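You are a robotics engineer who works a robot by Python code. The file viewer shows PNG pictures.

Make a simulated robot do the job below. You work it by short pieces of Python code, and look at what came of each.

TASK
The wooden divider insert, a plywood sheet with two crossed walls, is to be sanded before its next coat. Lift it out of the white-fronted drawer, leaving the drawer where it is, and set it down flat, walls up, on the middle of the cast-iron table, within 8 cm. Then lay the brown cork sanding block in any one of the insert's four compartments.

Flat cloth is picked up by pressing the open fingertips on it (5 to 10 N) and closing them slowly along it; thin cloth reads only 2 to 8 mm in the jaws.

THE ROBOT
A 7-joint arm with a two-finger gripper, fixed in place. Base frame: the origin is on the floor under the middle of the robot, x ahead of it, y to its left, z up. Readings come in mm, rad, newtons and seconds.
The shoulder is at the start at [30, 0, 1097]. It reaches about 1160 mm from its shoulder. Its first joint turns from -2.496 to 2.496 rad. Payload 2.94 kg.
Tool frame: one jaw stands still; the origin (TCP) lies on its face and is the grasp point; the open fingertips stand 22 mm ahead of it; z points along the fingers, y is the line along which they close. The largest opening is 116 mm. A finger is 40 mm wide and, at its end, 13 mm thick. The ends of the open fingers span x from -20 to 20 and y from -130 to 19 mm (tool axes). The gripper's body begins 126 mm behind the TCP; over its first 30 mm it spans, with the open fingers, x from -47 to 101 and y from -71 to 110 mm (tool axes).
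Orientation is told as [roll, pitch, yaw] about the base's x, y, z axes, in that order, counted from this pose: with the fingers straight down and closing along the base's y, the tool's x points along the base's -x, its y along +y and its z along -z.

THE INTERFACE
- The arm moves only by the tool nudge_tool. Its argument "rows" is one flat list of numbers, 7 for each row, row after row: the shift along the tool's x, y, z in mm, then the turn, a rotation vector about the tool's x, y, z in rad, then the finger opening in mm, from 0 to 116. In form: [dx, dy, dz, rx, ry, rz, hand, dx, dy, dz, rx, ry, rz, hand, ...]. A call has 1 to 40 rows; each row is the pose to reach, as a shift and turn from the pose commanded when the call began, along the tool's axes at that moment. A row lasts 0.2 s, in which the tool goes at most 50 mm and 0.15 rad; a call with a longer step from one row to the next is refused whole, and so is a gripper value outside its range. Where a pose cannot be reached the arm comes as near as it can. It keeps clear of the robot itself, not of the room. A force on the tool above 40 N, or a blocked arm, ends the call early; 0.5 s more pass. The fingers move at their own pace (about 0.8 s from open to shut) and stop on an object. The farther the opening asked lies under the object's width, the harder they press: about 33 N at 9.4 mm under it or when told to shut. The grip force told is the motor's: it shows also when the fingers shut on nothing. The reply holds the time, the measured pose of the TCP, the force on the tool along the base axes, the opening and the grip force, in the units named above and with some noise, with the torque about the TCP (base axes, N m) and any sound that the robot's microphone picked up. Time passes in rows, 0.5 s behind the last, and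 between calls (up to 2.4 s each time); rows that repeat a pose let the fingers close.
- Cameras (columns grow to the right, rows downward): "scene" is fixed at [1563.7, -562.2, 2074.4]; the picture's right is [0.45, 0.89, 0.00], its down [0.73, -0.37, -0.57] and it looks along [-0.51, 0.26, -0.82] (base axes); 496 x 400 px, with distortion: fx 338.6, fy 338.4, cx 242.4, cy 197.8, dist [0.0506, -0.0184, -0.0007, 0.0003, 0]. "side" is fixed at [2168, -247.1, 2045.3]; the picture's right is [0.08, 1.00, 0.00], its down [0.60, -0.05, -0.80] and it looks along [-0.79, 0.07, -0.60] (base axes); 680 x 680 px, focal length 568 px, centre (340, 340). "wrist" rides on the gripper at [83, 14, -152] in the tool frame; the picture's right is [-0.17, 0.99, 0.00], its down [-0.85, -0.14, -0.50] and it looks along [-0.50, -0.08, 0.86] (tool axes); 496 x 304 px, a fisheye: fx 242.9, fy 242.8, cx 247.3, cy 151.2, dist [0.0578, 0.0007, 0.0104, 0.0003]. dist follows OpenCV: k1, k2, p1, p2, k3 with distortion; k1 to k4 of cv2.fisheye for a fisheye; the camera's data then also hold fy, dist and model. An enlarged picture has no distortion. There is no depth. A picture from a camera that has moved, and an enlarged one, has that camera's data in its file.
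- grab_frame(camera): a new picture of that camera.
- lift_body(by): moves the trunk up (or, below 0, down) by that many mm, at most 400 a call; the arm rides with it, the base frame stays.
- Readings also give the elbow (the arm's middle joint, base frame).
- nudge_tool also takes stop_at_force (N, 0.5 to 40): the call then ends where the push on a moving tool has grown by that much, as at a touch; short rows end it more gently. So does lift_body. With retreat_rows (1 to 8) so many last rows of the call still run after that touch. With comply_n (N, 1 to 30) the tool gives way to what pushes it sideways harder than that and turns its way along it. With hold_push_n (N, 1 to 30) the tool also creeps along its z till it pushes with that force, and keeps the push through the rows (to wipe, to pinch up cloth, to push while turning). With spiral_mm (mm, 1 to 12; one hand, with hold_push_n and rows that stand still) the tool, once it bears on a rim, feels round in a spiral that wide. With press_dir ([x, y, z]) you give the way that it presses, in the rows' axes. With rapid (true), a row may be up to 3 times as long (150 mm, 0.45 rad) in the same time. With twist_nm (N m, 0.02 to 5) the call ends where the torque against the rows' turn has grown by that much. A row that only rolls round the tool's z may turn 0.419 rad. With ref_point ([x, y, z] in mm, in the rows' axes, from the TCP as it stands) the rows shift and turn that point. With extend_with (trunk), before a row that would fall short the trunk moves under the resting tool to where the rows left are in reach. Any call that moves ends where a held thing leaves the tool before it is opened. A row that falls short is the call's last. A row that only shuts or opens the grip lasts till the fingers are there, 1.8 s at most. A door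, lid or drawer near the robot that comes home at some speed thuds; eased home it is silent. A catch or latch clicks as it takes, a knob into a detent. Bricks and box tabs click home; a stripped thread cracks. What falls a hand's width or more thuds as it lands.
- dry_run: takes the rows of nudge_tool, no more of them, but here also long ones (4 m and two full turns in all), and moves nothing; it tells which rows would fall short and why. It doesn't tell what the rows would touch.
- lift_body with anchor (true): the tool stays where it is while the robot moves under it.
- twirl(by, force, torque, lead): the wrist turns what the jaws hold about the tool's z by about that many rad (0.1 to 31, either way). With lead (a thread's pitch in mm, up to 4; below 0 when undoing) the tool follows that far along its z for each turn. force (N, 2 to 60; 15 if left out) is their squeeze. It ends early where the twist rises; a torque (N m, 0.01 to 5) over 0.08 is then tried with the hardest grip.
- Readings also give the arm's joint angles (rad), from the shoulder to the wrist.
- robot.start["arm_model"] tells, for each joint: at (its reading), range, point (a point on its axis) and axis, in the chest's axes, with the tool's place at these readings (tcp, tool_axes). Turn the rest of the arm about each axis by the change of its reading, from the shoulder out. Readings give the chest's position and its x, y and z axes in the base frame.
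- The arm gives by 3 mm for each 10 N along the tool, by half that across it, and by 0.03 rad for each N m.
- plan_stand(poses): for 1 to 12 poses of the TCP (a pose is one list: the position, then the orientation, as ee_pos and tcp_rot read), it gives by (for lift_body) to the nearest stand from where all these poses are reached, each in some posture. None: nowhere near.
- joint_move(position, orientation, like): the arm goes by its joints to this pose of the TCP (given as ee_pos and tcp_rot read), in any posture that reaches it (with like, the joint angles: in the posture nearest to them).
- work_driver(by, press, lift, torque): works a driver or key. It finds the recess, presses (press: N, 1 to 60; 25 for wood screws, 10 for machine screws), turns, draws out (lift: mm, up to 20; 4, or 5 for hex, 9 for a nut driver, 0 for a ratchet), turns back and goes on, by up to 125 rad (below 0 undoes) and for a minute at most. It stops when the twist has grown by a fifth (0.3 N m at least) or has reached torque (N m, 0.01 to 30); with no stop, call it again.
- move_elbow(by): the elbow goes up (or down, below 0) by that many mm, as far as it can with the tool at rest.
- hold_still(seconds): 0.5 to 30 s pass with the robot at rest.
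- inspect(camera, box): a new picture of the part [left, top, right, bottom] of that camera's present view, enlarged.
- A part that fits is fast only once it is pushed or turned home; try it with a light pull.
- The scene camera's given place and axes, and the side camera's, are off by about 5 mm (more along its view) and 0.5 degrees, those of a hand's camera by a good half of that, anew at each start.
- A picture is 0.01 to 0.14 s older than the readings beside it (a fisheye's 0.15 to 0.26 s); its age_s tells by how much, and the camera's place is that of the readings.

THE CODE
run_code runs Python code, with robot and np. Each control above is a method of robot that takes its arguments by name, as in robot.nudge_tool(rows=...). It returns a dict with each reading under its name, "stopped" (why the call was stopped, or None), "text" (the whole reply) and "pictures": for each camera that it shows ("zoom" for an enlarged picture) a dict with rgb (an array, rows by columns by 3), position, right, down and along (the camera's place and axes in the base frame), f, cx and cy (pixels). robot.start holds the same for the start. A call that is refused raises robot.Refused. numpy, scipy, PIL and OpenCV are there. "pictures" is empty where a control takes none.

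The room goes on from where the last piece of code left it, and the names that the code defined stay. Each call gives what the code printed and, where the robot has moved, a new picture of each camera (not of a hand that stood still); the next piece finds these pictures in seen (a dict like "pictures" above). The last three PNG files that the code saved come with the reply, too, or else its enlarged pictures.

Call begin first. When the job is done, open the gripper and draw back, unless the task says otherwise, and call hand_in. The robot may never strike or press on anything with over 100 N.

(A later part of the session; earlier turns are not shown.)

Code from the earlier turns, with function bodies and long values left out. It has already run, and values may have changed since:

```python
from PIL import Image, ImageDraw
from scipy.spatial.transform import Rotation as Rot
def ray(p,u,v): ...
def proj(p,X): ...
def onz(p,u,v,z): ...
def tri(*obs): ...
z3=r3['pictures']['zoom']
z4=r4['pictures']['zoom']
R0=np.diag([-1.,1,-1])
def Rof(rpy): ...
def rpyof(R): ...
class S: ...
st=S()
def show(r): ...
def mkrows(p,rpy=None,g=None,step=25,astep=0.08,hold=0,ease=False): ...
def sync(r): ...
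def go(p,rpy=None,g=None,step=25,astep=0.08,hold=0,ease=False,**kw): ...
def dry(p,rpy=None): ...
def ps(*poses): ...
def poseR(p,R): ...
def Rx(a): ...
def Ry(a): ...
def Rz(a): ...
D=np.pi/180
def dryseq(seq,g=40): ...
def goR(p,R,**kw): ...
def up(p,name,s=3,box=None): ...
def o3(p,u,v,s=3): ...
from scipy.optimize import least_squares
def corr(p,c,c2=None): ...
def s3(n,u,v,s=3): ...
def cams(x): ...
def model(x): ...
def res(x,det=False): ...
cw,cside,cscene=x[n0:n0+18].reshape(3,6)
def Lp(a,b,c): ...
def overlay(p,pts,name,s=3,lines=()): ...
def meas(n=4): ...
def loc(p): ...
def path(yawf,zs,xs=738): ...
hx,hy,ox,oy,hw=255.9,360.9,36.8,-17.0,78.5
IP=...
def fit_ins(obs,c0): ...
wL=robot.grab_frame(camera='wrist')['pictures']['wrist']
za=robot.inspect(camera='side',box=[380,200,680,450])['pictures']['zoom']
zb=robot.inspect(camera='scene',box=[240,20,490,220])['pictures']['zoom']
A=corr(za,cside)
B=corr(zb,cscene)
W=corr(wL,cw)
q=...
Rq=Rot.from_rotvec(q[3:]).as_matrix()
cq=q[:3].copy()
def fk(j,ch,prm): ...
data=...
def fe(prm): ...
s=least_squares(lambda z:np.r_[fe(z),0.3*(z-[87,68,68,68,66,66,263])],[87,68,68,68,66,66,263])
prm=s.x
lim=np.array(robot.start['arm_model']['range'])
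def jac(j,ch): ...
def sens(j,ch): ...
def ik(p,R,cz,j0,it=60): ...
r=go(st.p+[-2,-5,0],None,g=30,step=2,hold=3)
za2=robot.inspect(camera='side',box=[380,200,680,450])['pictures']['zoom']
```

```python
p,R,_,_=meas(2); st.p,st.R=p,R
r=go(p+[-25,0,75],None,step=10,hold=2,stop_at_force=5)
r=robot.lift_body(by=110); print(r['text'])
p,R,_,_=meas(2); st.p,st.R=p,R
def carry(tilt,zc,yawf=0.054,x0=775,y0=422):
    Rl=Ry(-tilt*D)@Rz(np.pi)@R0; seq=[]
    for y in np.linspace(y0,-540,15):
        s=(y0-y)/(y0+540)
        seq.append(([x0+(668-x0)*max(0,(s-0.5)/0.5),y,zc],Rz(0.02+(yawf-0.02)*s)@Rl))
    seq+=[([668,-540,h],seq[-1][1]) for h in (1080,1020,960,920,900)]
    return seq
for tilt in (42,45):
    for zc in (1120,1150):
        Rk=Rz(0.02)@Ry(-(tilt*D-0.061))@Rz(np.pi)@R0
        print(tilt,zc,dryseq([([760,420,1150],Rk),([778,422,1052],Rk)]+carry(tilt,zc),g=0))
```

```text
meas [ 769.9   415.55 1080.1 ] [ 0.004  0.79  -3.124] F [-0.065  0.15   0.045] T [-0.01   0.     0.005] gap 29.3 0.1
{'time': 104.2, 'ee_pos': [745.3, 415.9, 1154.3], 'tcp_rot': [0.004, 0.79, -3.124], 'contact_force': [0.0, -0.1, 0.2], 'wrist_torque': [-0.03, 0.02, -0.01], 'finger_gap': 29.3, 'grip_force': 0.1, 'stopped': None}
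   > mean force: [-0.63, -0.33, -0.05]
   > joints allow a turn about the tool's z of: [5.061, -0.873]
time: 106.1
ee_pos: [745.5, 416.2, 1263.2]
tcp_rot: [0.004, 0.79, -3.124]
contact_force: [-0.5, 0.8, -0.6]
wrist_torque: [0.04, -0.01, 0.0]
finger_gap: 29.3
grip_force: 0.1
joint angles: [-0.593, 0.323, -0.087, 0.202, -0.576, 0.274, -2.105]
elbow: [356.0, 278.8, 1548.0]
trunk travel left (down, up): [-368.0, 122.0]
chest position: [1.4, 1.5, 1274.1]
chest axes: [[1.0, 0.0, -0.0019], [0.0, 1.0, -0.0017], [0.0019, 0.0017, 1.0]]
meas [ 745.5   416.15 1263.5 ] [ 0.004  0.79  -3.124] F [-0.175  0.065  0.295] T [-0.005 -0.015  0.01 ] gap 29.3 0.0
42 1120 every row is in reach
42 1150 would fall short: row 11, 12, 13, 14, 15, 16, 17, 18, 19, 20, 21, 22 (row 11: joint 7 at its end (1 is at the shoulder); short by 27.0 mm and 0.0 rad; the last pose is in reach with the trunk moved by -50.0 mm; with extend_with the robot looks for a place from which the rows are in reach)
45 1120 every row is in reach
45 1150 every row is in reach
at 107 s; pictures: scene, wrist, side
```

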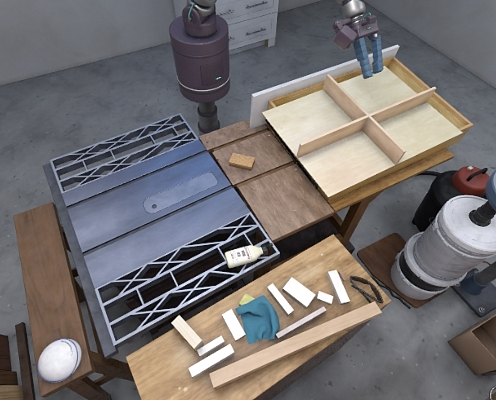

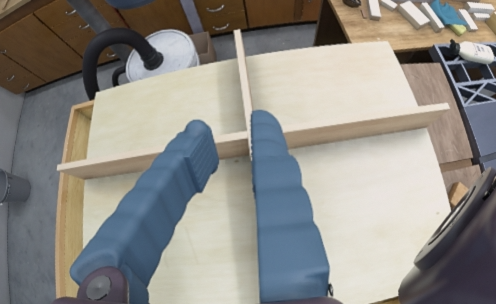

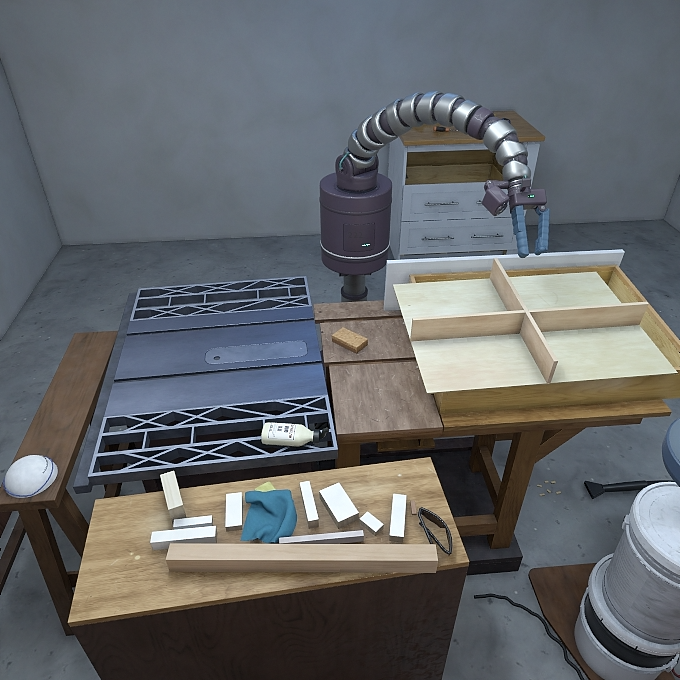

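```python
def runseq(seq,g,hold=0,**kw):
    rows=[]
    for p,R in seq: rows+=[*(st.R.T@(np.array(p,float)-st.p)),*Rot.from_matrix(st.R.T@R).as_rotvec(),g]
    rows=[float(v) for v in rows]; rows+=rows[-7:]*hold
    r=robot.nudge_tool(rows=rows,**kw); st.g=g
    if r['stopped'] or 'out of reach' in r['text']: sync(r)
    else: st.p,st.R=np.array(seq[-1][0],float),seq[-1][1]
    return r
Rl45=Ry(-45*D)@Rz(np.pi)@R0
r=goR([775,422,1150],Rz(0.02)@Rl45,hold=2); print(r['joint angles'],r['chest position'])
seq=[]
for s in np.linspace(0,1,29)[1:]:
    seq.append(([775+(668-775)*max(0,(s-0.5)/0.5),422-962*s,1150],Rz(0.02+0.034*s)@Rl45))
views=[]
for k in range(0,28,4):
    r=runseq(seq[k:k+4],29,hold=2); print(r['time'],r['ee_pos'],r['tcp_rot'],r['joint angles'],r['chest position'][2],r['stopped'],'out of reach' in r['text'])
    views.append(robot.grab_frame(camera='wrist')['pictures']['wrist'])
    if r['stopped'] or 'out of reach' in r['text']: break
for i in (3,4,len(views)-1): up(views[i],f'v{i}.png')
```

```text
{'time': 108.7, 'ee_pos': [774.4, 420.2, 1148.6], 'tcp_rot': [-0.002, 0.789, -3.123], 'contact_force': [0.1, 0.3, -0.5], 'wrist_torque': [-0.04, 0.02, -0.04], 'finger_gap': 29.3, 'grip_force': 0.0, 'stopped': None}
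   > mean force: [-0.01, 0.19, -0.05]
   > joints allow a turn about the tool's z of: [5.585, -0.873]
[-0.515, 0.398, -0.127, 0.183, -0.677, 0.236, -1.963] [1.6, 1.5, 1274.2]
110.0 [774.6, 285.4, 1149.2] [-0.009, 0.786, -3.119] [-0.323, 0.312, -0.161, 0.321, -0.815, 0.108, -1.81] 1274.0 None False
111.4 [774.6, 145.6, 1148.4] [-0.009, 0.786, -3.119] [-0.037, 0.265, -0.251, 0.389, -0.909, 0.002, -1.721] 1274.2 None False
113.4 [773.3, 7.5, 1148.3] [-0.008, 0.784, -3.109] [0.234, 0.251, -0.279, 0.415, -0.918, -0.08, -1.859] 1281.8 None False
114.8 [762.7, -131.0, 1147.2] [-0.012, 0.78, -3.101] [0.452, 0.264, -0.204, 0.41, -1.168, -0.126, -1.93] 1283.9 None False
116.1 [729.6, -266.6, 1146.3] [-0.012, 0.78, -3.101] [0.693, 0.283, -0.164, 0.379, -1.513, -0.168, -1.833] 1282.3 None False
118.2 [702.7, -402.6, 1145.4] [-0.012, 0.782, -3.098] [0.988, 0.337, -0.194, 0.283, -1.881, -0.223, -1.569] 1282.4 None False
119.9 [671.9, -542.1, 1145.8] [-0.006, 0.783, -3.09] [1.11, 0.449, -0.117, 0.11, -2.325, -0.328, -1.265] 1282.1 None False
at 120 s; pictures: scene, wrist, side, v3.png, v4.png, v6.png
```

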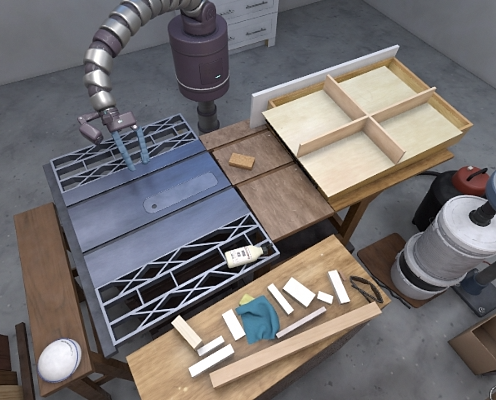

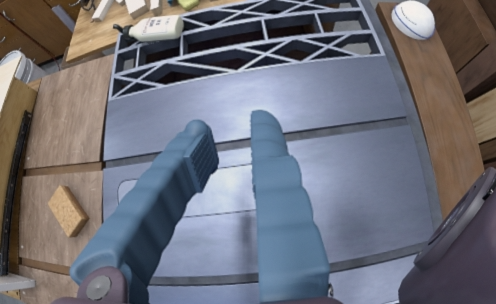

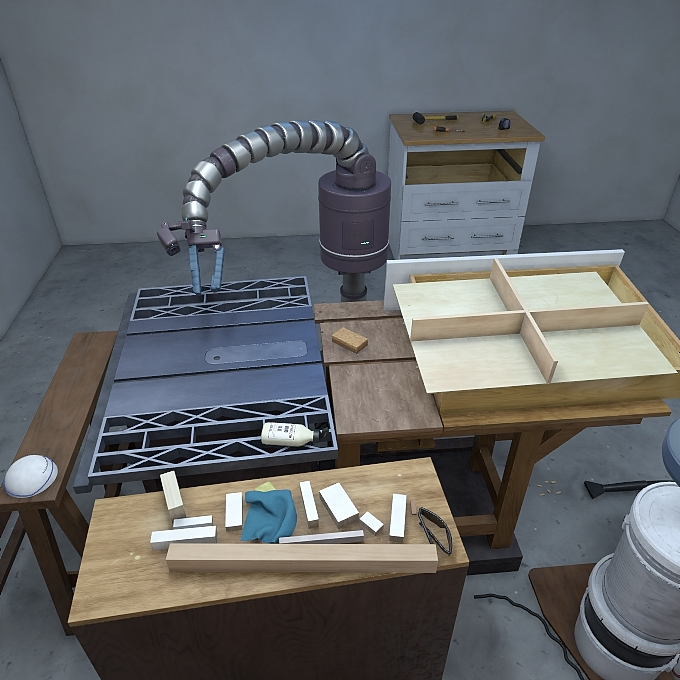

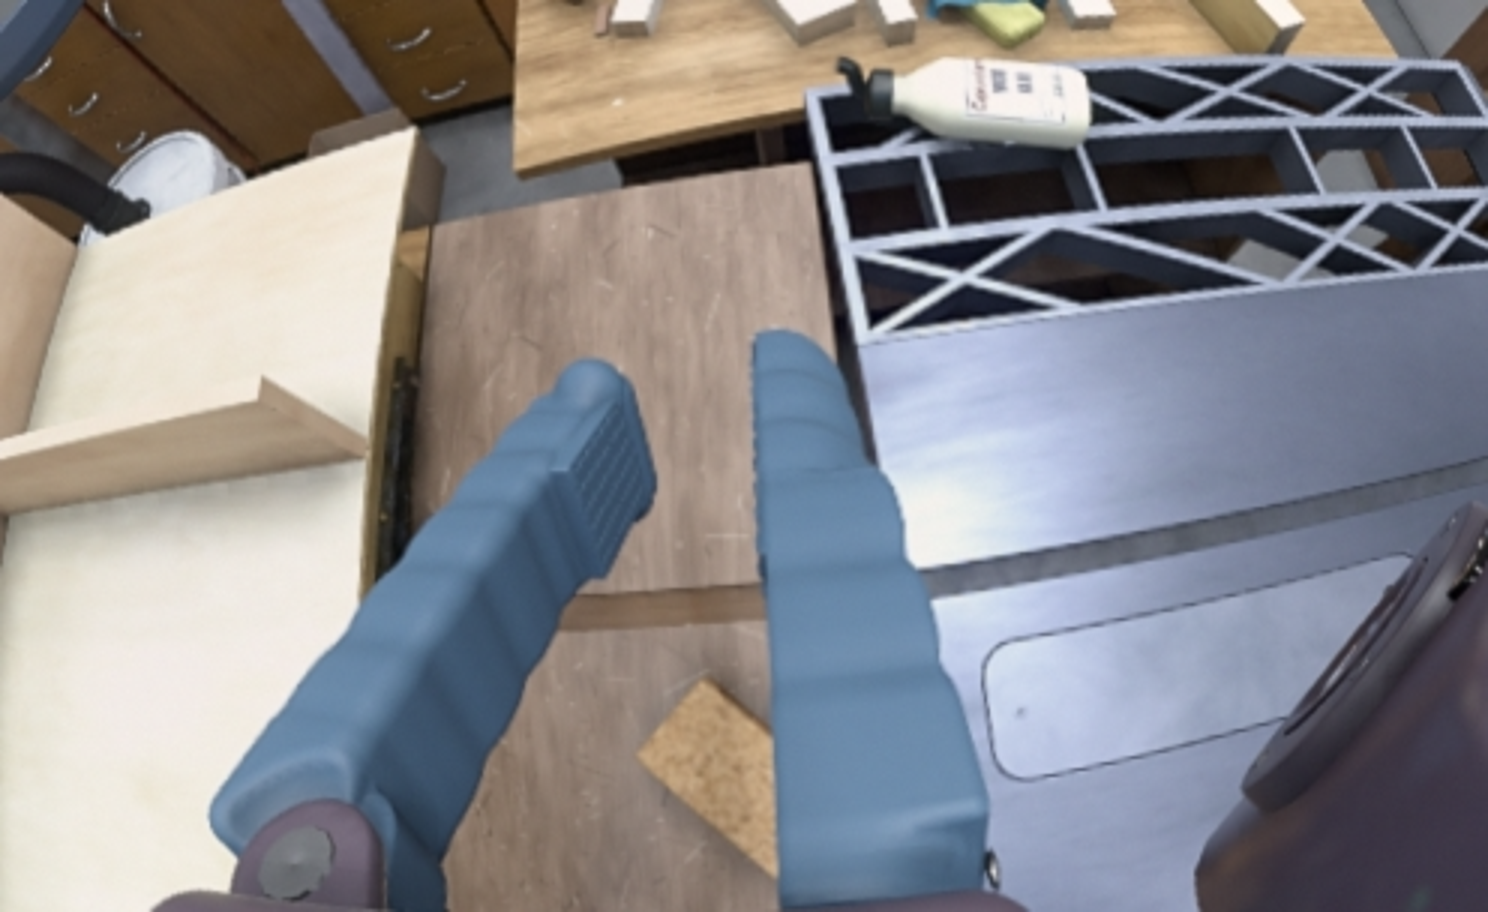

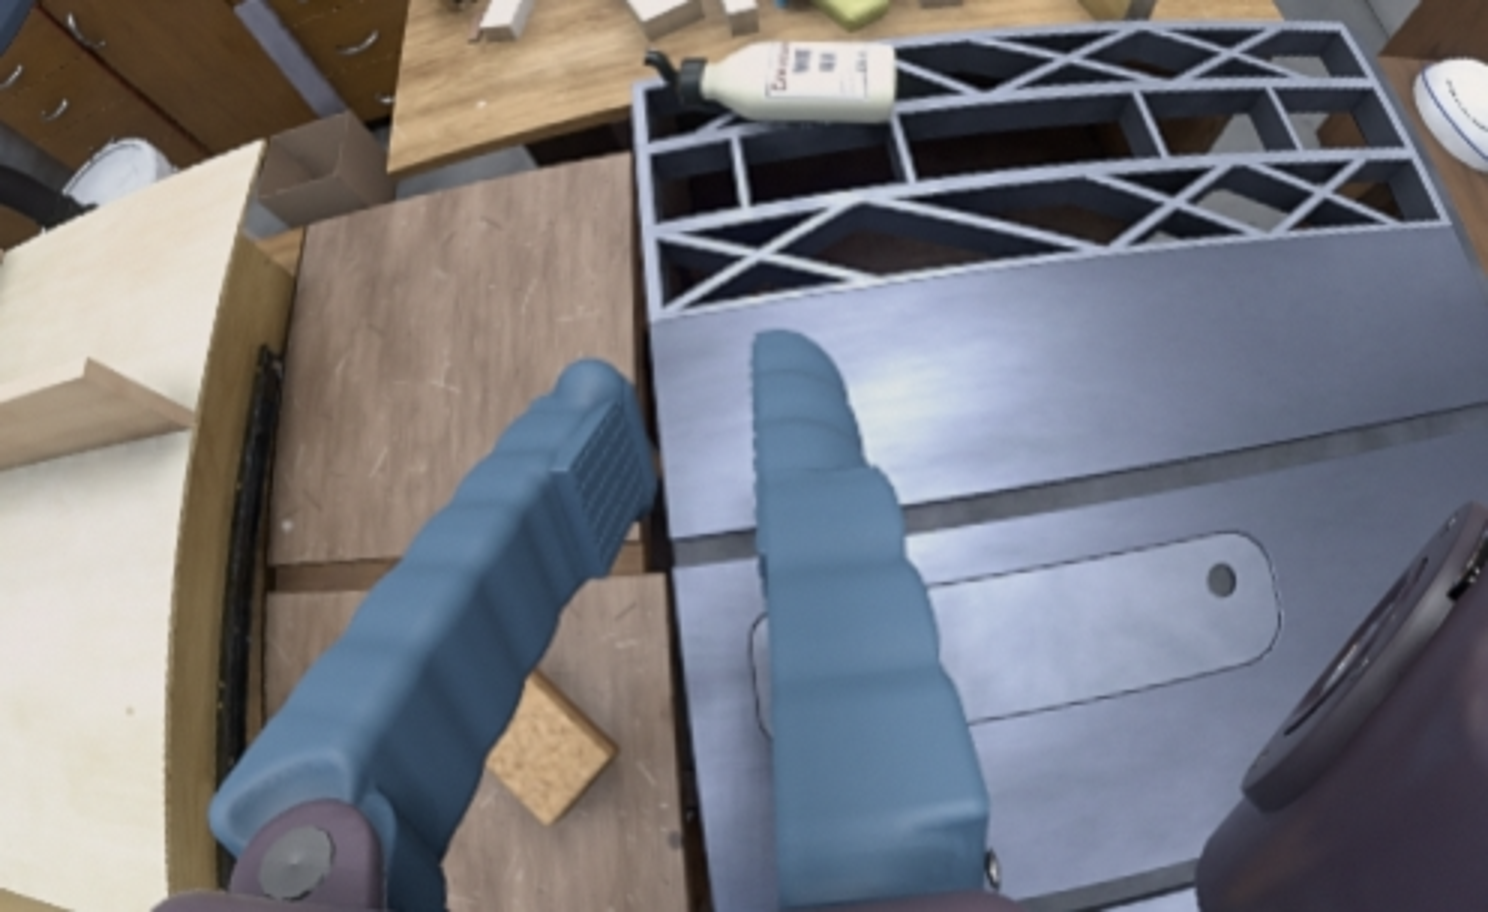

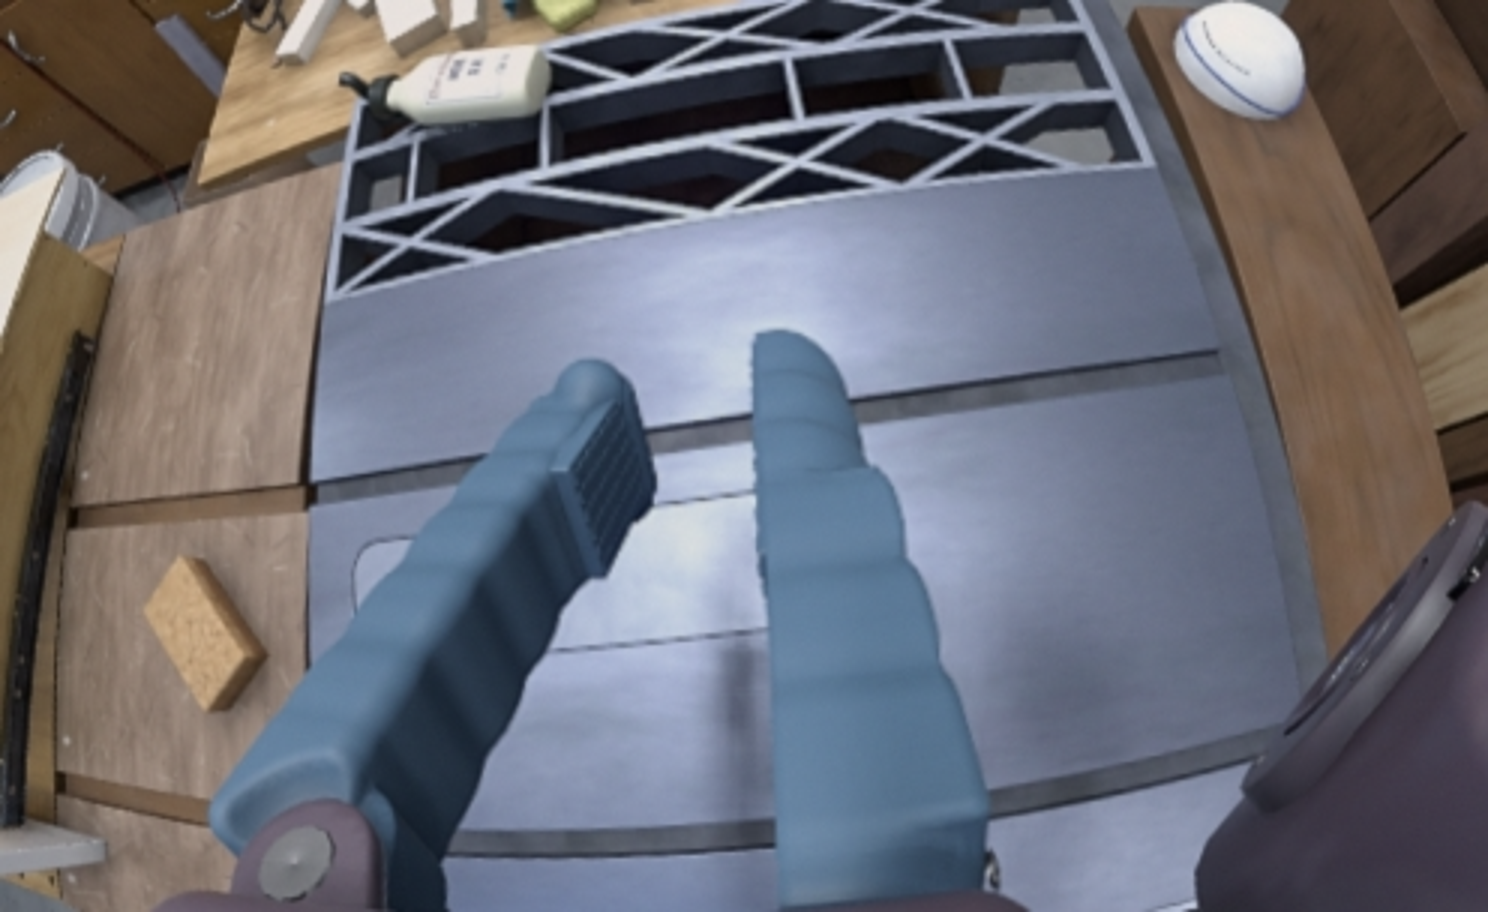

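```python
V3,V4,V6=[corr(views[i],cw) for i in (3,4,6)]
for k,o in {'T3':[o3(V3,807,90),o3(V4,634,84)],'T4':[o3(V3,1459,61),o3(V4,1340,22)],'solid corner +y':[o3(V3,858,346),o3(V4,651,322),o3(V6,326,301)],'solid corner -y':[o3(V4,1450,225),o3(V6,1155,167)],
 'b4':[o3(V4,615,750),o3(V6,252,657)],'b1':[o3(V4,547,824),o3(V6,206,711)],'b2':[o3(V3,639,755),o3(V6,145,610)],'b3':[o3(V3,704,680),o3(V6,181,554)],
 'hole':[o3(V4,1221,580),(corr(z3,cside),356,290),(corr(z4,cscene),222,161)]}.items(): print(k,*tri(*o))
p,R,_,_=meas(2); st.p,st.R=p,R
Rp=Rz(0.054)@Rl45
print(dryseq([([668,-560,h],Rp) for h in (1100,1000,950,920,895)],g=29))
r=goR([640,-600,945],Rp,step=25,hold=2); print(r['joint angles'],r['chest position'])
r=goR([640,-600,890],Rp,step=2,stop_at_force=3); print(r['joint angles'],r['chest position'])
p,R,_,_=meas(1); st.p,st.R=p,R
print('lowest finger corner z',min((p+R@[a,b,22])[2] for a in (-20,20) for b in (0,-29)))
r=goR([660,-560,1000],Rp,step=20,hold=1)
```

```text
T3 [1114.102 -167.353  881.198] [1.0, 1.0]
T4 [1140.582 -799.405  891.813] [1.3, 1.3]
solid corner +y [ 898.643 -177.755  877.646] [2.3, 0.8, 1.6]
solid corner -y [ 935.607 -832.612  874.659] [1.8, 1.8]
b4 [ 621.956 -146.115  890.759] [3.0, 3.0]
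b1 [ 578.714 -101.966  895.739] [1.4, 1.4]
b2 [652.677 -27.208 897.907] [0.6, 0.6]
b3 [695.767 -68.695 898.664] [0.3, 0.3]
hole [ 688.608 -527.64   879.527] [1.5, 0.8, 2.0]
meas [ 672.1  -542.05 1146.  ] [-0.006  0.783 -3.09 ] F [0.035 0.1   0.14 ] T [-0.01   0.     0.015] gap 29.3 0.1
would fall short: row 4, 5 (row 4: joint 2 at its end (1 is at the shoulder); short by 9.0 mm and 0.0 rad; the last pose is in reach with the trunk moved by -50.0 mm; with extend_with the robot looks for a place from which the rows are in reach)
{'time': 123.1, 'ee_pos': [644.5, -590.1, 977.1], 'tcp_rot': [-0.008, 0.784, -3.092], 'contact_force': [0.7, -0.3, 0.1], 'wrist_torque': [-0.01, 0.04, 0.0], 'finger_gap': 29.3, 'grip_force': 0.1, 'stopped': None}
   > out of reach, approached as far as the arm can: row 8 (row 8: joint 2 at its end (1 is at the shoulder); short by 12.0 mm and 0.0 rad)
   > joints allow a turn about the tool's z of: [4.189, -1.745]
[0.988, 0.642, 0.021, -0.072, -2.386, -0.394, -1.262] [2.1, -2.3, 1279.0]
{'time': 124.9, 'ee_pos': [644.7, -586.9, 965.7], 'tcp_rot': [0.0, 0.78, -3.084], 'contact_force': [0.5, -0.2, -0.2], 'wrist_torque': [0.0, -0.01, 0.02], 'finger_gap': 29.3, 'grip_force': 0.0, 'stopped': None}
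   > out of reach, approached as far as the arm can: row 7 (row 7: joint 2 at its end (1 is at the shoulder); short by 4.0 mm and 0.0 rad)
   > joints allow a turn about the tool's z of: [4.363, -1.745]
[0.972, 0.653, 0.031, -0.077, -2.377, -0.393, -1.274] [2.4, -3.0, 1280.9]
meas [ 644.9 -586.8  965.9] [ 0.     0.78  -3.084] F [ 0.19  0.36 -0.15] T [0.03 0.   0.03] gap 29.3 0.0
lowest finger corner z 936.1943137797217
{'time': 126.7, 'ee_pos': [657.4, -560.2, 1001.0], 'tcp_rot': [-0.004, 0.791, -3.097], 'contact_force': [0.7, 0.7, 0.1], 'wrist_torque': [0.01, -0.03, 0.02], 'finger_gap': 29.3, 'grip_force': 0.1, 'stopped': None}
   > joints allow a turn about the tool's z of: [4.363, -1.92]
at 127 s; pictures: scene, wrist, side
```

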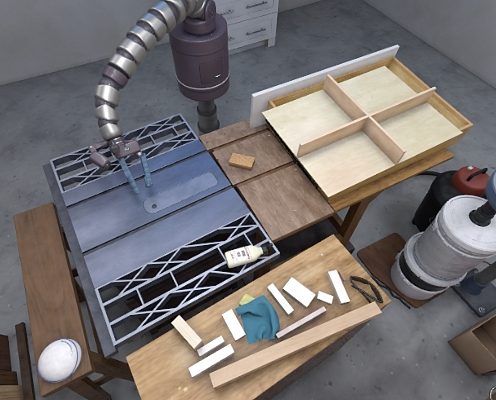

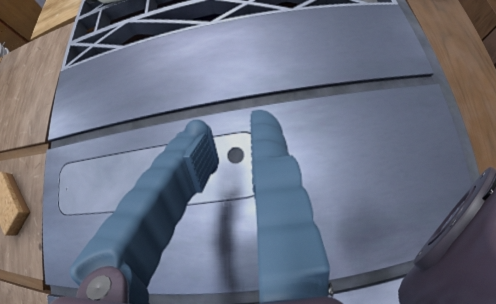

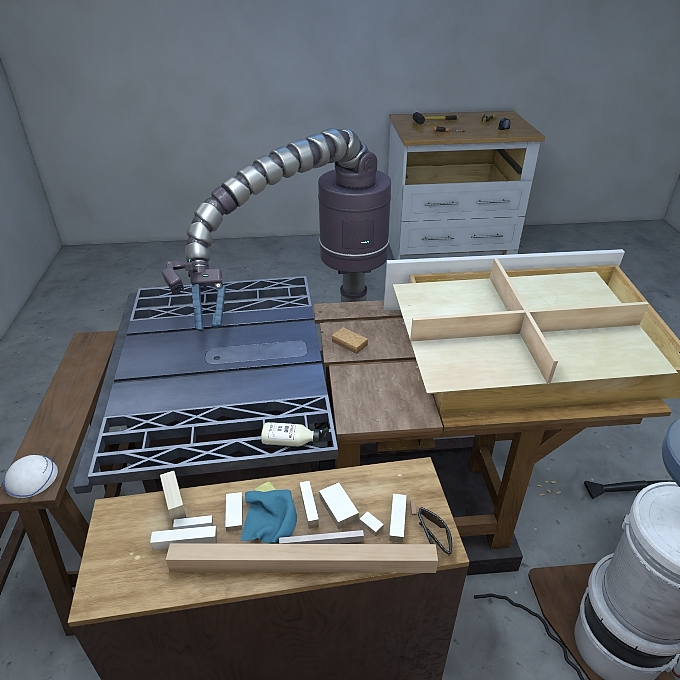

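```python
r=robot.lift_body(by=-45,anchor=True); print(r['text'])
p,R,_,_=meas(2); st.p,st.R=p,R
print(dryseq([([662,-548,h],Rp) for h in (980,950,920,895)],g=29))
r=goR([662,-548,930],Rp,step=15,hold=2,stop_at_force=4); print(r['joint angles'],r['chest position'])
r=goR([662,-548,895],Rp,step=2,stop_at_force=3); print(r['joint angles'],r['chest position'])
p,R,_,_=meas(1); st.p,st.R=p,R
print('lowest finger corner z',min((p+R@[a,b,22])[2] for a in (-20,20) for b in (0,-29)))
r=goR([662,-548,1000],Rp,step=20,hold=1)
```

```text
time: 128.1
ee_pos: [658.4, -560.1, 1001.1]
tcp_rot: [-0.004, 0.791, -3.095]
contact_force: [-0.7, -0.1, -0.2]
wrist_torque: [-0.03, 0.0, 0.0]
finger_gap: 29.3
grip_force: 0.0
joint angles: [0.89, 0.506, 0.059, 0.105, -2.286, -0.316, -1.485]
elbow: [314.6, -407.0, 1319.5]
trunk travel left (down, up): [-335.0, 155.0]
chest position: [2.4, -3.6, 1240.7]
chest axes: [[1.0, 0.0, -0.0017], [0.0, 1.0, 0.0024], [0.0017, -0.0024, 1.0]]
meas [ 658.4  -560.25 1000.85] [-0.004  0.791 -3.096] F [-0.155 -0.06  -0.26 ] T [0.015 0.    0.01 ] gap 29.3 0.0
every row is in reach
{'time': 132.6, 'ee_pos': [661.3, -548.4, 929.7], 'tcp_rot': [0.0, 0.783, -3.089], 'contact_force': [-0.2, 0.1, -0.2], 'wrist_torque': [0.0, -0.02, 0.0], 'finger_gap': 29.3, 'grip_force': 0.1, 'stopped': None}
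   > mean force: [-0.3, -0.12, -0.08]
   > joints allow a turn about the tool's z of: [4.538, -1.745]
[0.892, 0.553, 0.045, 0.087, -2.234, -0.298, -1.545] [2.4, -3.6, 1240.8]
{'time': 136.0, 'ee_pos': [661.6, -547.4, 907.7], 'tcp_rot': [0.0, 0.783, -3.089], 'contact_force': [0.2, -1.5, 0.6], 'wrist_torque': [0.01, 0.04, -0.01], 'finger_gap': 29.3, 'grip_force': 0.0, 'stopped': "stopped in row 15: the force on the tool changed by as much as was asked; the commanded pose now lies on the row's line, as far along as the tool got"}
   > joints allow a turn about the tool's z of: [4.538, -1.745]
   > stopped in row 15: the force on the tool changed by as much as was asked; the commanded pose now lies on the row's line, as far along as the tool got
[0.89, 0.576, 0.047, 0.07, -2.231, -0.3, -1.541] [2.3, -3.6, 1240.8]
meas [ 661.4 -546.9  907.7] [ 0.     0.783 -3.089] F [ 0.75 -0.55  1.13] T [-0.04  0.   -0.01] gap 29.3 0.0
lowest finger corner z 877.9982090789536
{'time': 138.2, 'ee_pos': [661.1, -547.7, 998.6], 'tcp_rot': [0.002, 0.783, -3.089], 'contact_force': [0.2, 0.9, 1.2], 'wrist_torque': [0.02, -0.01, 0.0], 'finger_gap': 29.3, 'grip_force': 0.0, 'stopped': None}
   > joints allow a turn about the tool's z of: [4.363, -1.92]
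at 138 s; pictures: scene, wrist, side
```

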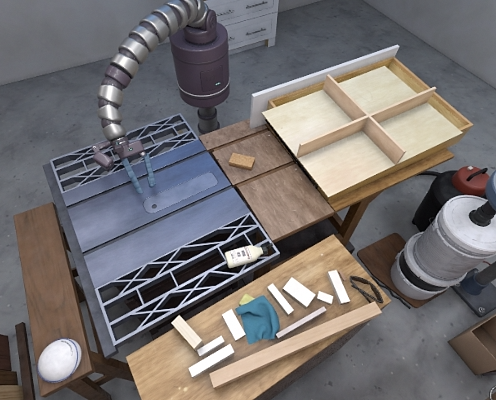

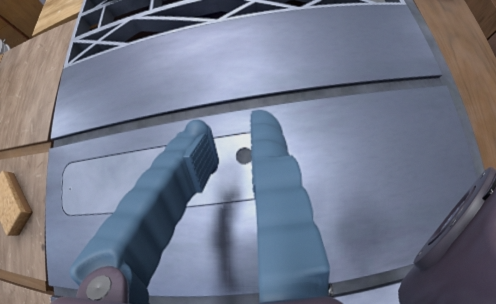

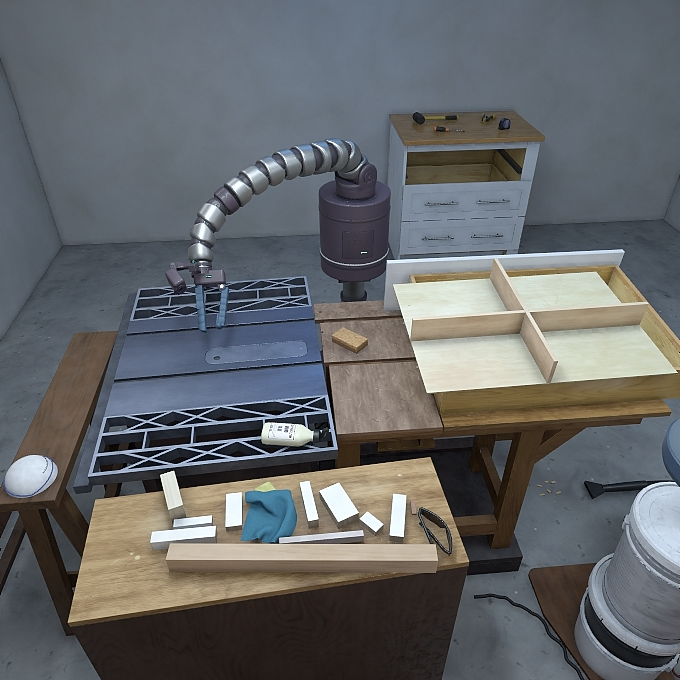

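```python
r=goR([662,-548,1150],Rp,step=35)
seq=[([662+(770-662)*min(1,s/0.3),-548+(416+548)*s,1150],Rz(0.054-0.034*s)@Rl45) for s in np.linspace(0,1,29)[1:]]
print(dryseq(seq,g=32))
for k in range(0,28,7):
    r=runseq(seq[k:k+7],32,hold=1); print(r['time'],r['ee_pos'],r['tcp_rot'],r['joint angles'],r['chest position'][2],r['stopped'],'out of reach' in r['text'])
    if r['stopped'] or 'out of reach' in r['text']: break
p,R,_,_=meas(2); st.p,st.R=p,R
wN=robot.grab_frame(camera='wrist')['pictures']['wrist']; up(wN,'wN.png')
za=robot.inspect(camera='side',box=[380,200,680,450])['pictures']['zoom'];Image.fromarray(za['rgb']).save('a.png')
zb=robot.inspect(camera='scene',box=[240,20,490,220])['pictures']['zoom'];Image.fromarray(zb['rgb']).save('b.png')
```

```text
{'time': 139.7, 'ee_pos': [663.0, -546.5, 1150.7], 'tcp_rot': [0.0, 0.785, -3.089], 'contact_force': [1.0, 0.2, -0.4], 'wrist_torque': [0.0, -0.03, 0.02], 'finger_gap': 29.3, 'grip_force': 0.1, 'stopped': None}
   > joints allow a turn about the tool's z of: [4.189, -2.094]
every row is in reach
141.8 [751.3, -307.7, 1150.2] [0.005, 0.786, -3.091] [0.607, 0.295, -0.024, 0.323, -2.072, -0.171, -1.454] 1241.2 None False
144.4 [766.6, -68.1, 1150.0] [0.006, 0.786, -3.099] [-0.003, 0.232, 0.187, 0.417, -1.885, 0.003, -1.656] 1242.1 None False
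147.1 [769.1, 174.3, 1149.7] [0.002, 0.783, -3.108] [-0.456, 0.251, 0.147, 0.387, -1.545, 0.101, -1.599] 1241.2 None False
149.1 [765.5, 415.3, 1147.8] [0.001, 0.783, -3.119] [-0.85, 0.37, 0.124, 0.199, -0.848, 0.23, -2.046] 1241.1 None False
meas [ 765.3  415.8 1148.1] [-0.001  0.787 -3.118] F [-0.02  -0.395 -0.01 ] T [-0.005  0.005  0.005] gap 31.4 0.0
at 150 s; pictures: scene, wrist, side, wN.png, a.png, b.png
```

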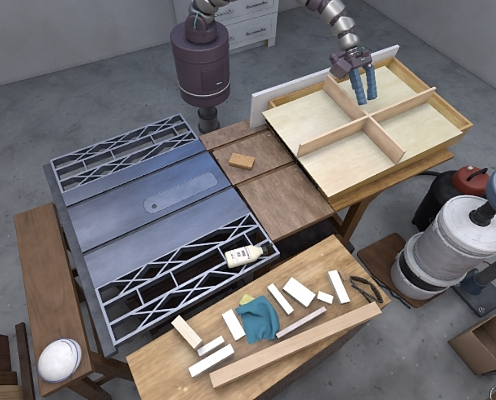

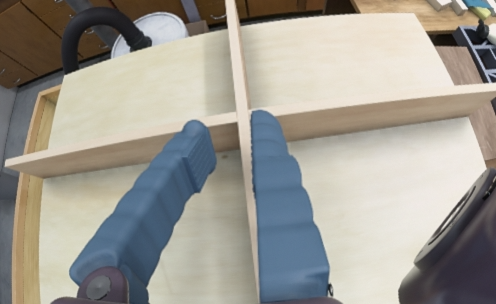

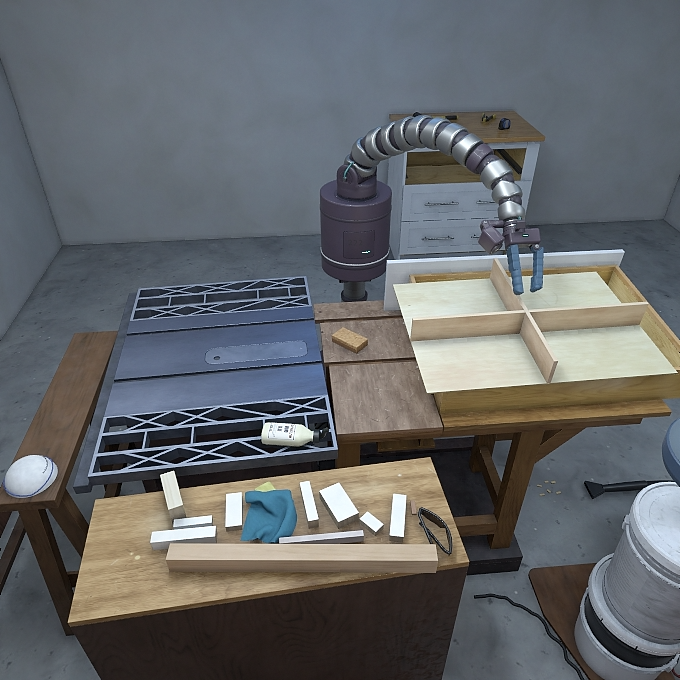

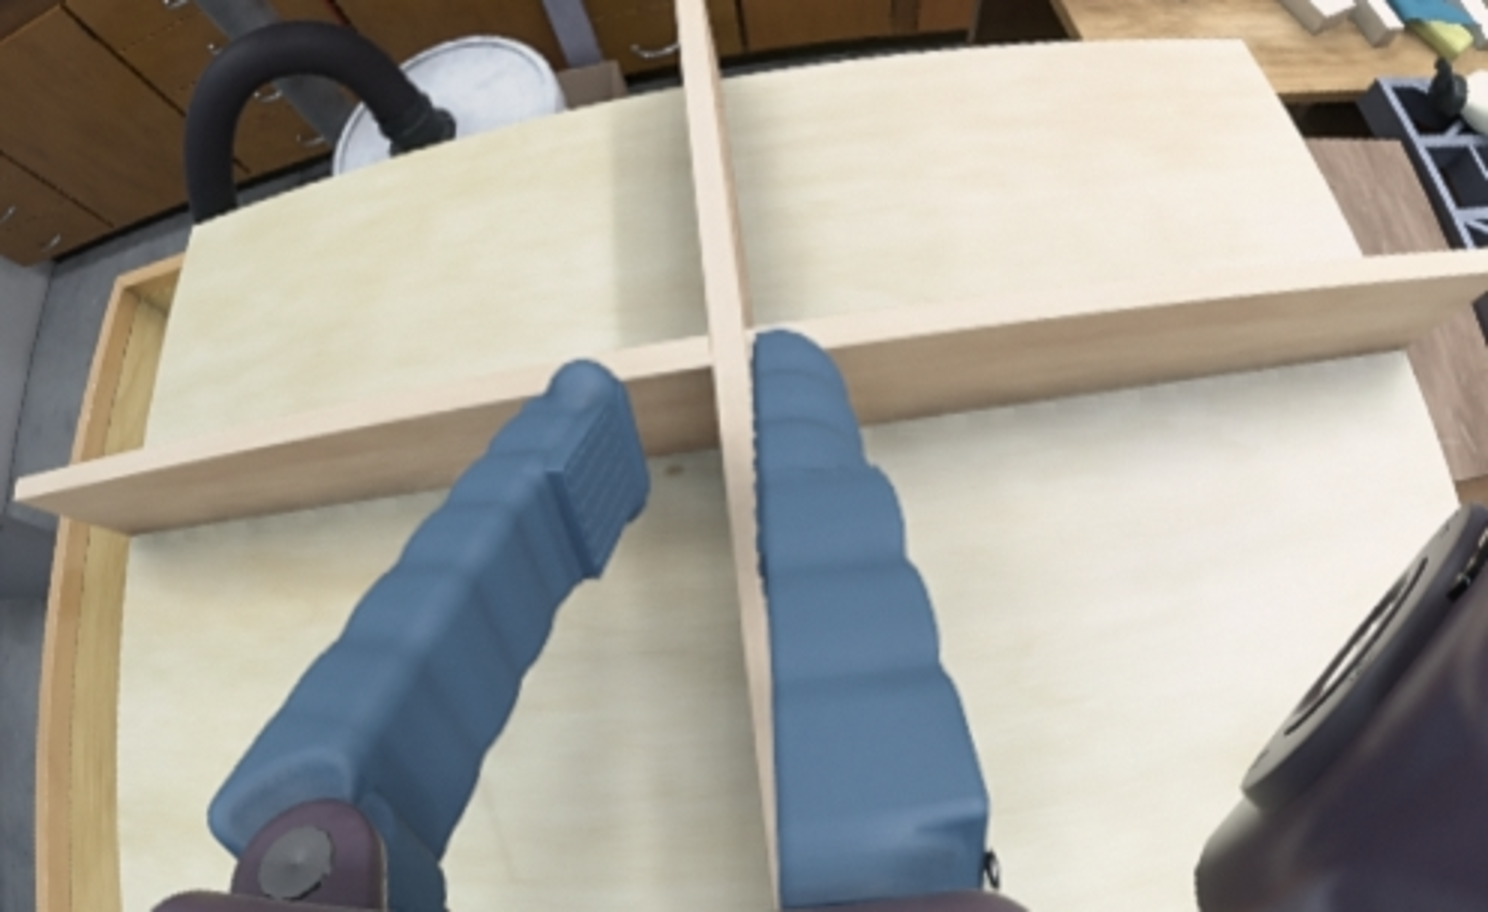

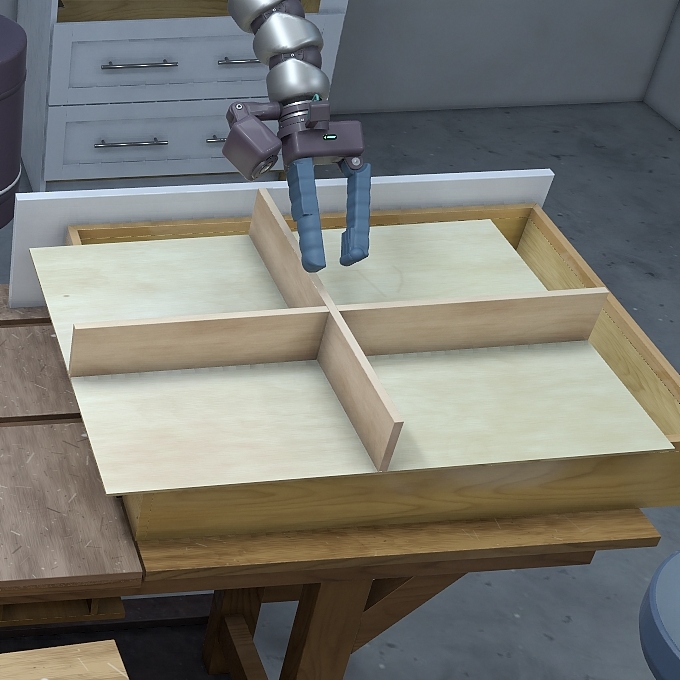

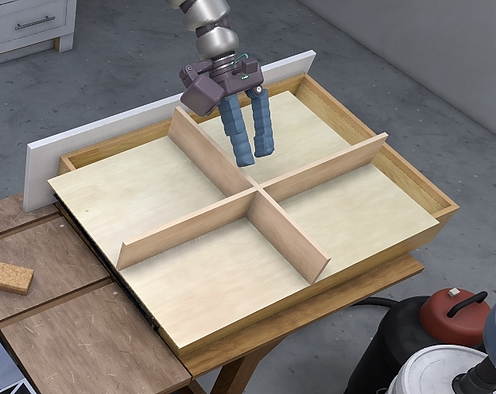

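```python
A=corr(za,cside);B=corr(zb,cscene);W=corr(wN,cw)
q=fit_ins([('f--',(A,29,248)),('f-+',(A,490,219)),('f+-',(A,107,494)),('f++',(A,672,448)),('-y',(A,74,326)),('+y',(A,607,289)),('+x',(A,400,421)),('cross',(A,332,308)),('-x',(A,262,189)),
('f--',(B,48,180)),('f-+',(B,289,90)),('f++',(B,440,222)),('f+-',(B,180,348)),('+y',(B,386,134)),('-y',(B,124,243)),('+x',(B,329,260)),('cross',(B,258,187)),('-x',(B,178,107)),
('f++',o3(W,193,226)),('f+-',o3(W,1242,40)),('cross',o3(W,728,347)),('fy+',o3(W,131,535)),('fy-',o3(W,1405,349)),('+y',o3(W,16,490))],[770,440,1010])
Rq=Rot.from_rotvec(q[3:]).as_matrix(); cq=q[:3].copy()
def Lq(a,b,c): return cq+Rq@np.array([a,b,c],float)
def locq(p): return Rq.T@(np.array(p)-cq)
Rk=Rq@Rl45
def carry2(P0,Rstart,Rl,zc,Pend,n=40,yawf=0.054):
    # dense polyline, then eased arc-length sampling
    from scipy.interpolate import splprep,splev
    way=np.array([P0,P0+[0,0,25],[P0[0],P0[1]-25,zc-12],[P0[0],P0[1]-110,zc],[P0[0],100,zc],[P0[0]-3,-150,zc],[758,-330,zc],[715,-460,zc-15],[675,-530,zc-55],[Pend[0],Pend[1],Pend[2]+40],Pend])
    tck,u=splprep(way.T,s=0,k=2);dn=np.array(splev(np.linspace(0,1,600),tck)).T
    L=np.r_[0,np.cumsum(np.linalg.norm(np.diff(dn,axis=0),axis=1))]
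    t=np.linspace(0,1,400);v=np.minimum(1,np.minimum(t/0.25,(1-t)/0.25));v=(1-np.cos(np.pi*v))/2;v=v+0.08;S=np.cumsum(v);S=(S-S[0])/(S[-1]-S[0])
    seq=[];Rend=Rz(yawf)@Rl;rv=Rot.from_matrix(Rend@Rstart.T).as_rotvec()
    for i in range(1,n+1):
        l=np.interp(i/n,t,S)*L[-1];p=np.array([np.interp(l,L,dn[:,k]) for k in range(3)])
        s=np.clip((l-40)/600,0,1);s=(1-np.cos(np.pi*s))/2
        seq.append((p,Rot.from_rotvec(rv*s).as_matrix()@Rstart))
    return seq
Pk=Lq(0,-23,37);print(Pk)
for zc in (1115,1135):
    sq=carry2(Pk,Rk,Rl45,zc,np.array([662,-548,975.]),n=36)
    print(zc,dryseq([(Pk,Rk)]+sq+[([662,-548,915],sq[-1][1])],g=0))
print(np.array([s[0] for s in sq]).round())
```

```text
fit [ 775.407  440.878 1015.58     0.004    0.066    0.024] rms 1.04
[ 778.396  417.779 1052.397]
1115 every row is in reach
1135 every row is in reach
[[ 778.  418. 1056.]
 [ 778.  419. 1062.]
 [ 778.  418. 1072.]
 [ 778.  415. 1088.]
 [ 778.  406. 1108.]
 [ 778.  385. 1128.]
 [ 778.  352. 1135.]
 [ 778.  313. 1135.]
 [ 778.  272. 1135.]
 [ 778.  231. 1135.]
 [ 778.  189. 1135.]
 [ 778.  148. 1135.]
 [ 778.  107. 1135.]
 [ 778.   65. 1135.]
 [ 778.   24. 1135.]
 [ 778.  -18. 1135.]
 [ 778.  -59. 1135.]
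 [ 777. -100. 1135.]
 [ 776. -142. 1135.]
 [ 774. -183. 1135.]
 [ 771. -224. 1136.]
 [ 768. -265. 1136.]
 [ 762. -306. 1136.]
 [ 754. -347. 1134.]
 [ 743. -387. 1132.]
 [ 730. -426. 1128.]
 [ 714. -463. 1119.]
 [ 695. -497. 1107.]
 [ 678. -525. 1087.]
 [ 668. -540. 1058.]
 [ 663. -546. 1031.]
 [ 662. -548. 1009.]
 [ 661. -549.  994.]
 [ 662. -549.  984.]
 [ 662. -548.  978.]
 [ 662. -548.  975.]]
at 150 s; pictures: scene, wrist, side
```

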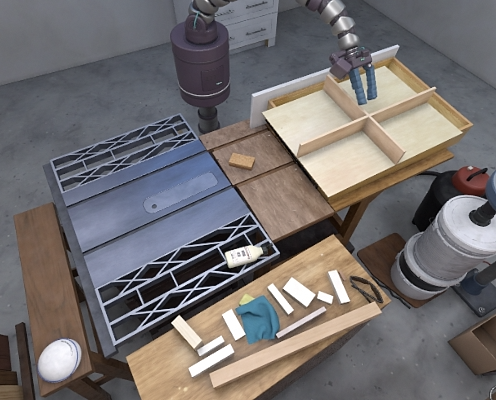

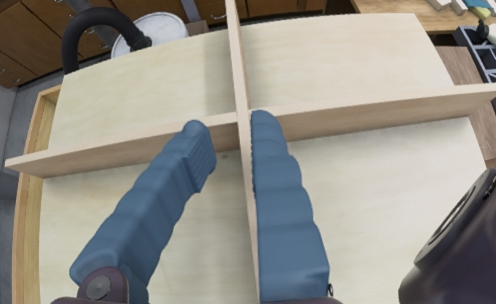

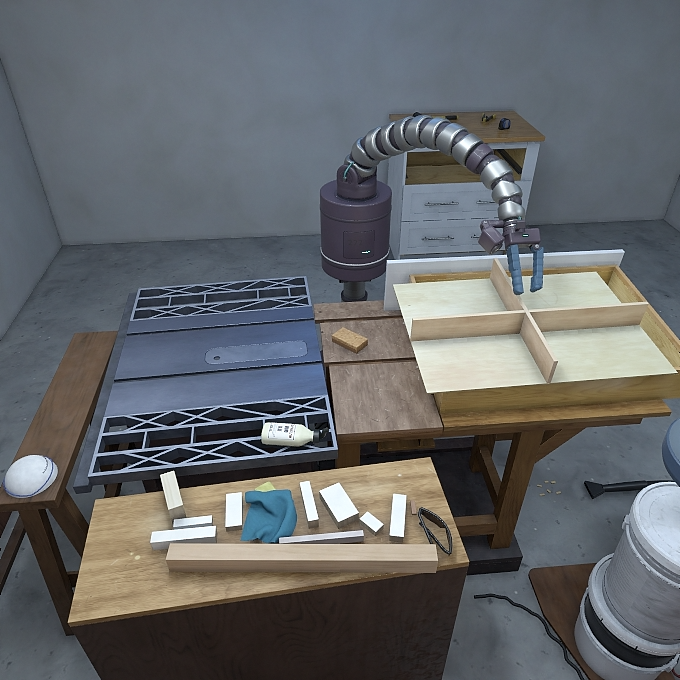

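```python
r=goR(Lq(-9,-31,125),Rk,hold=2)
p,R,_,_=meas(1); st.p,st.R=p,R; print(locq(p))
r=goR(Lq(-9,-31,37),Rk,step=6,hold=2,stop_at_force=4)
p,R,_,_=meas(1); st.p,st.R=p,R; print(locq(p))
if not r['stopped']:
    r=goR(Lq(6,-30,37),Rk,step=1.5,stop_at_force=2.5)
    p,R,_,_=meas(1); st.p,st.R=p,R; print(locq(p))
    r=go(p+Rq@[-2,0,0],None,hold=2)
    p,R,_,_=meas(1); st.p,st.R=p,R; print(locq(p),Rot.from_matrix(R@Rk.T).as_rotvec())
wO=robot.grab_frame(camera='wrist')['pictures']['wrist']
ln2=[(Lq(-256,oy+s*6,hw),Lq(256,oy+s*6,hw)) for s in (1,-1)]+[(Lq(ox+s*6,-361,hw),Lq(ox+s*6,361,hw)) for s in (1,-1)]+[(Lq(ox-6,-361,0),Lq(ox-6,361,0))]
overlay(corr(wO,cw),[p],'wO.png',lines=ln2)
a=robot.inspect(camera='side',box=[470,230,580,350]);Image.fromarray(a['pictures']['zoom']['rgb']).save('a.png')
```

```text
{'time': 150.9, 'ee_pos': [776.0, 410.0, 1142.7], 'tcp_rot': [-0.005, 0.72, -3.121], 'contact_force': [-0.4, 0.7, -0.4], 'wrist_torque': [-0.03, -0.02, -0.02], 'finger_gap': 31.4, 'grip_force': 0.2, 'stopped': None}
   > mean force: [0.23, -0.56, 0.28]
   > joints allow a turn about the tool's z of: [5.585, -0.698]
meas [ 776.4  409.7 1142.2] [-0.004  0.72  -3.121] F [ 0.18 -0.21 -0.27] T [ 0.    0.   -0.02] gap 31.4 0.0
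[ -8.077 -30.625 126.502]
{'time': 155.6, 'ee_pos': [773.0, 409.3, 1052.1], 'tcp_rot': [-0.004, 0.72, -3.123], 'contact_force': [0.9, 0.0, 0.1], 'wrist_torque': [-0.04, -0.01, -0.03], 'finger_gap': 31.4, 'grip_force': 0.2, 'stopped': None}
   > mean force: [-0.28, 0.39, 0.04]
   > joints allow a turn about the tool's z of: [5.585, -0.873]
meas [ 773.   409.3 1052.3] [-0.004  0.72  -3.123] F [-0.27  0.3  -0.33] T [-0.03 -0.05  0.  ] gap 31.4 0.1
[ -5.585 -31.345  36.574]
{'time': 158.0, 'ee_pos': [779.0, 410.1, 1050.7], 'tcp_rot': [-0.004, 0.72, -3.123], 'contact_force': [-0.2, -0.2, 0.1], 'wrist_torque': [-0.01, -0.02, 0.04], 'finger_gap': 31.4, 'grip_force': 0.2, 'stopped': "stopped in row 7: the force on the tool changed by as much as was asked; the commanded pose now lies on the row's line, as far along as the tool got"}
   > joints allow a turn about the tool's z of: [5.585, -0.873]
   > stopped in row 7: the force on the tool changed by as much as was asked; the commanded pose now lies on the row's line, as far along as the tool got
meas [ 778.4  410.2 1051.3] [-0.004  0.72  -3.121] F [-0.61  0.02 -0.12] T [-0.02  0.    0.02] gap 31.4 0.1
[ -0.11  -30.581  35.928]
{'time': 159.2, 'ee_pos': [777.8, 408.8, 1051.7], 'tcp_rot': [-0.005, 0.72, -3.123], 'contact_force': [0.3, 0.2, -0.4], 'wrist_torque': [0.04, 0.0, 0.04], 'finger_gap': 31.4, 'grip_force': 0.1, 'stopped': None}
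   > mean force: [-0.15, -0.18, 0.21]
   > joints allow a turn about the tool's z of: [5.585, -0.873]
meas [ 777.7  408.7 1051.6] [-0.004  0.72  -3.123] F [-0.16 -0.2   0.39] T [ 0.    0.01 -0.01] gap 31.4 0.1
[ -0.865 -32.062  36.186] [-0.001 -0.    -0.003]
at 160 s; pictures: scene, wrist, side, wO.png, a.png
```

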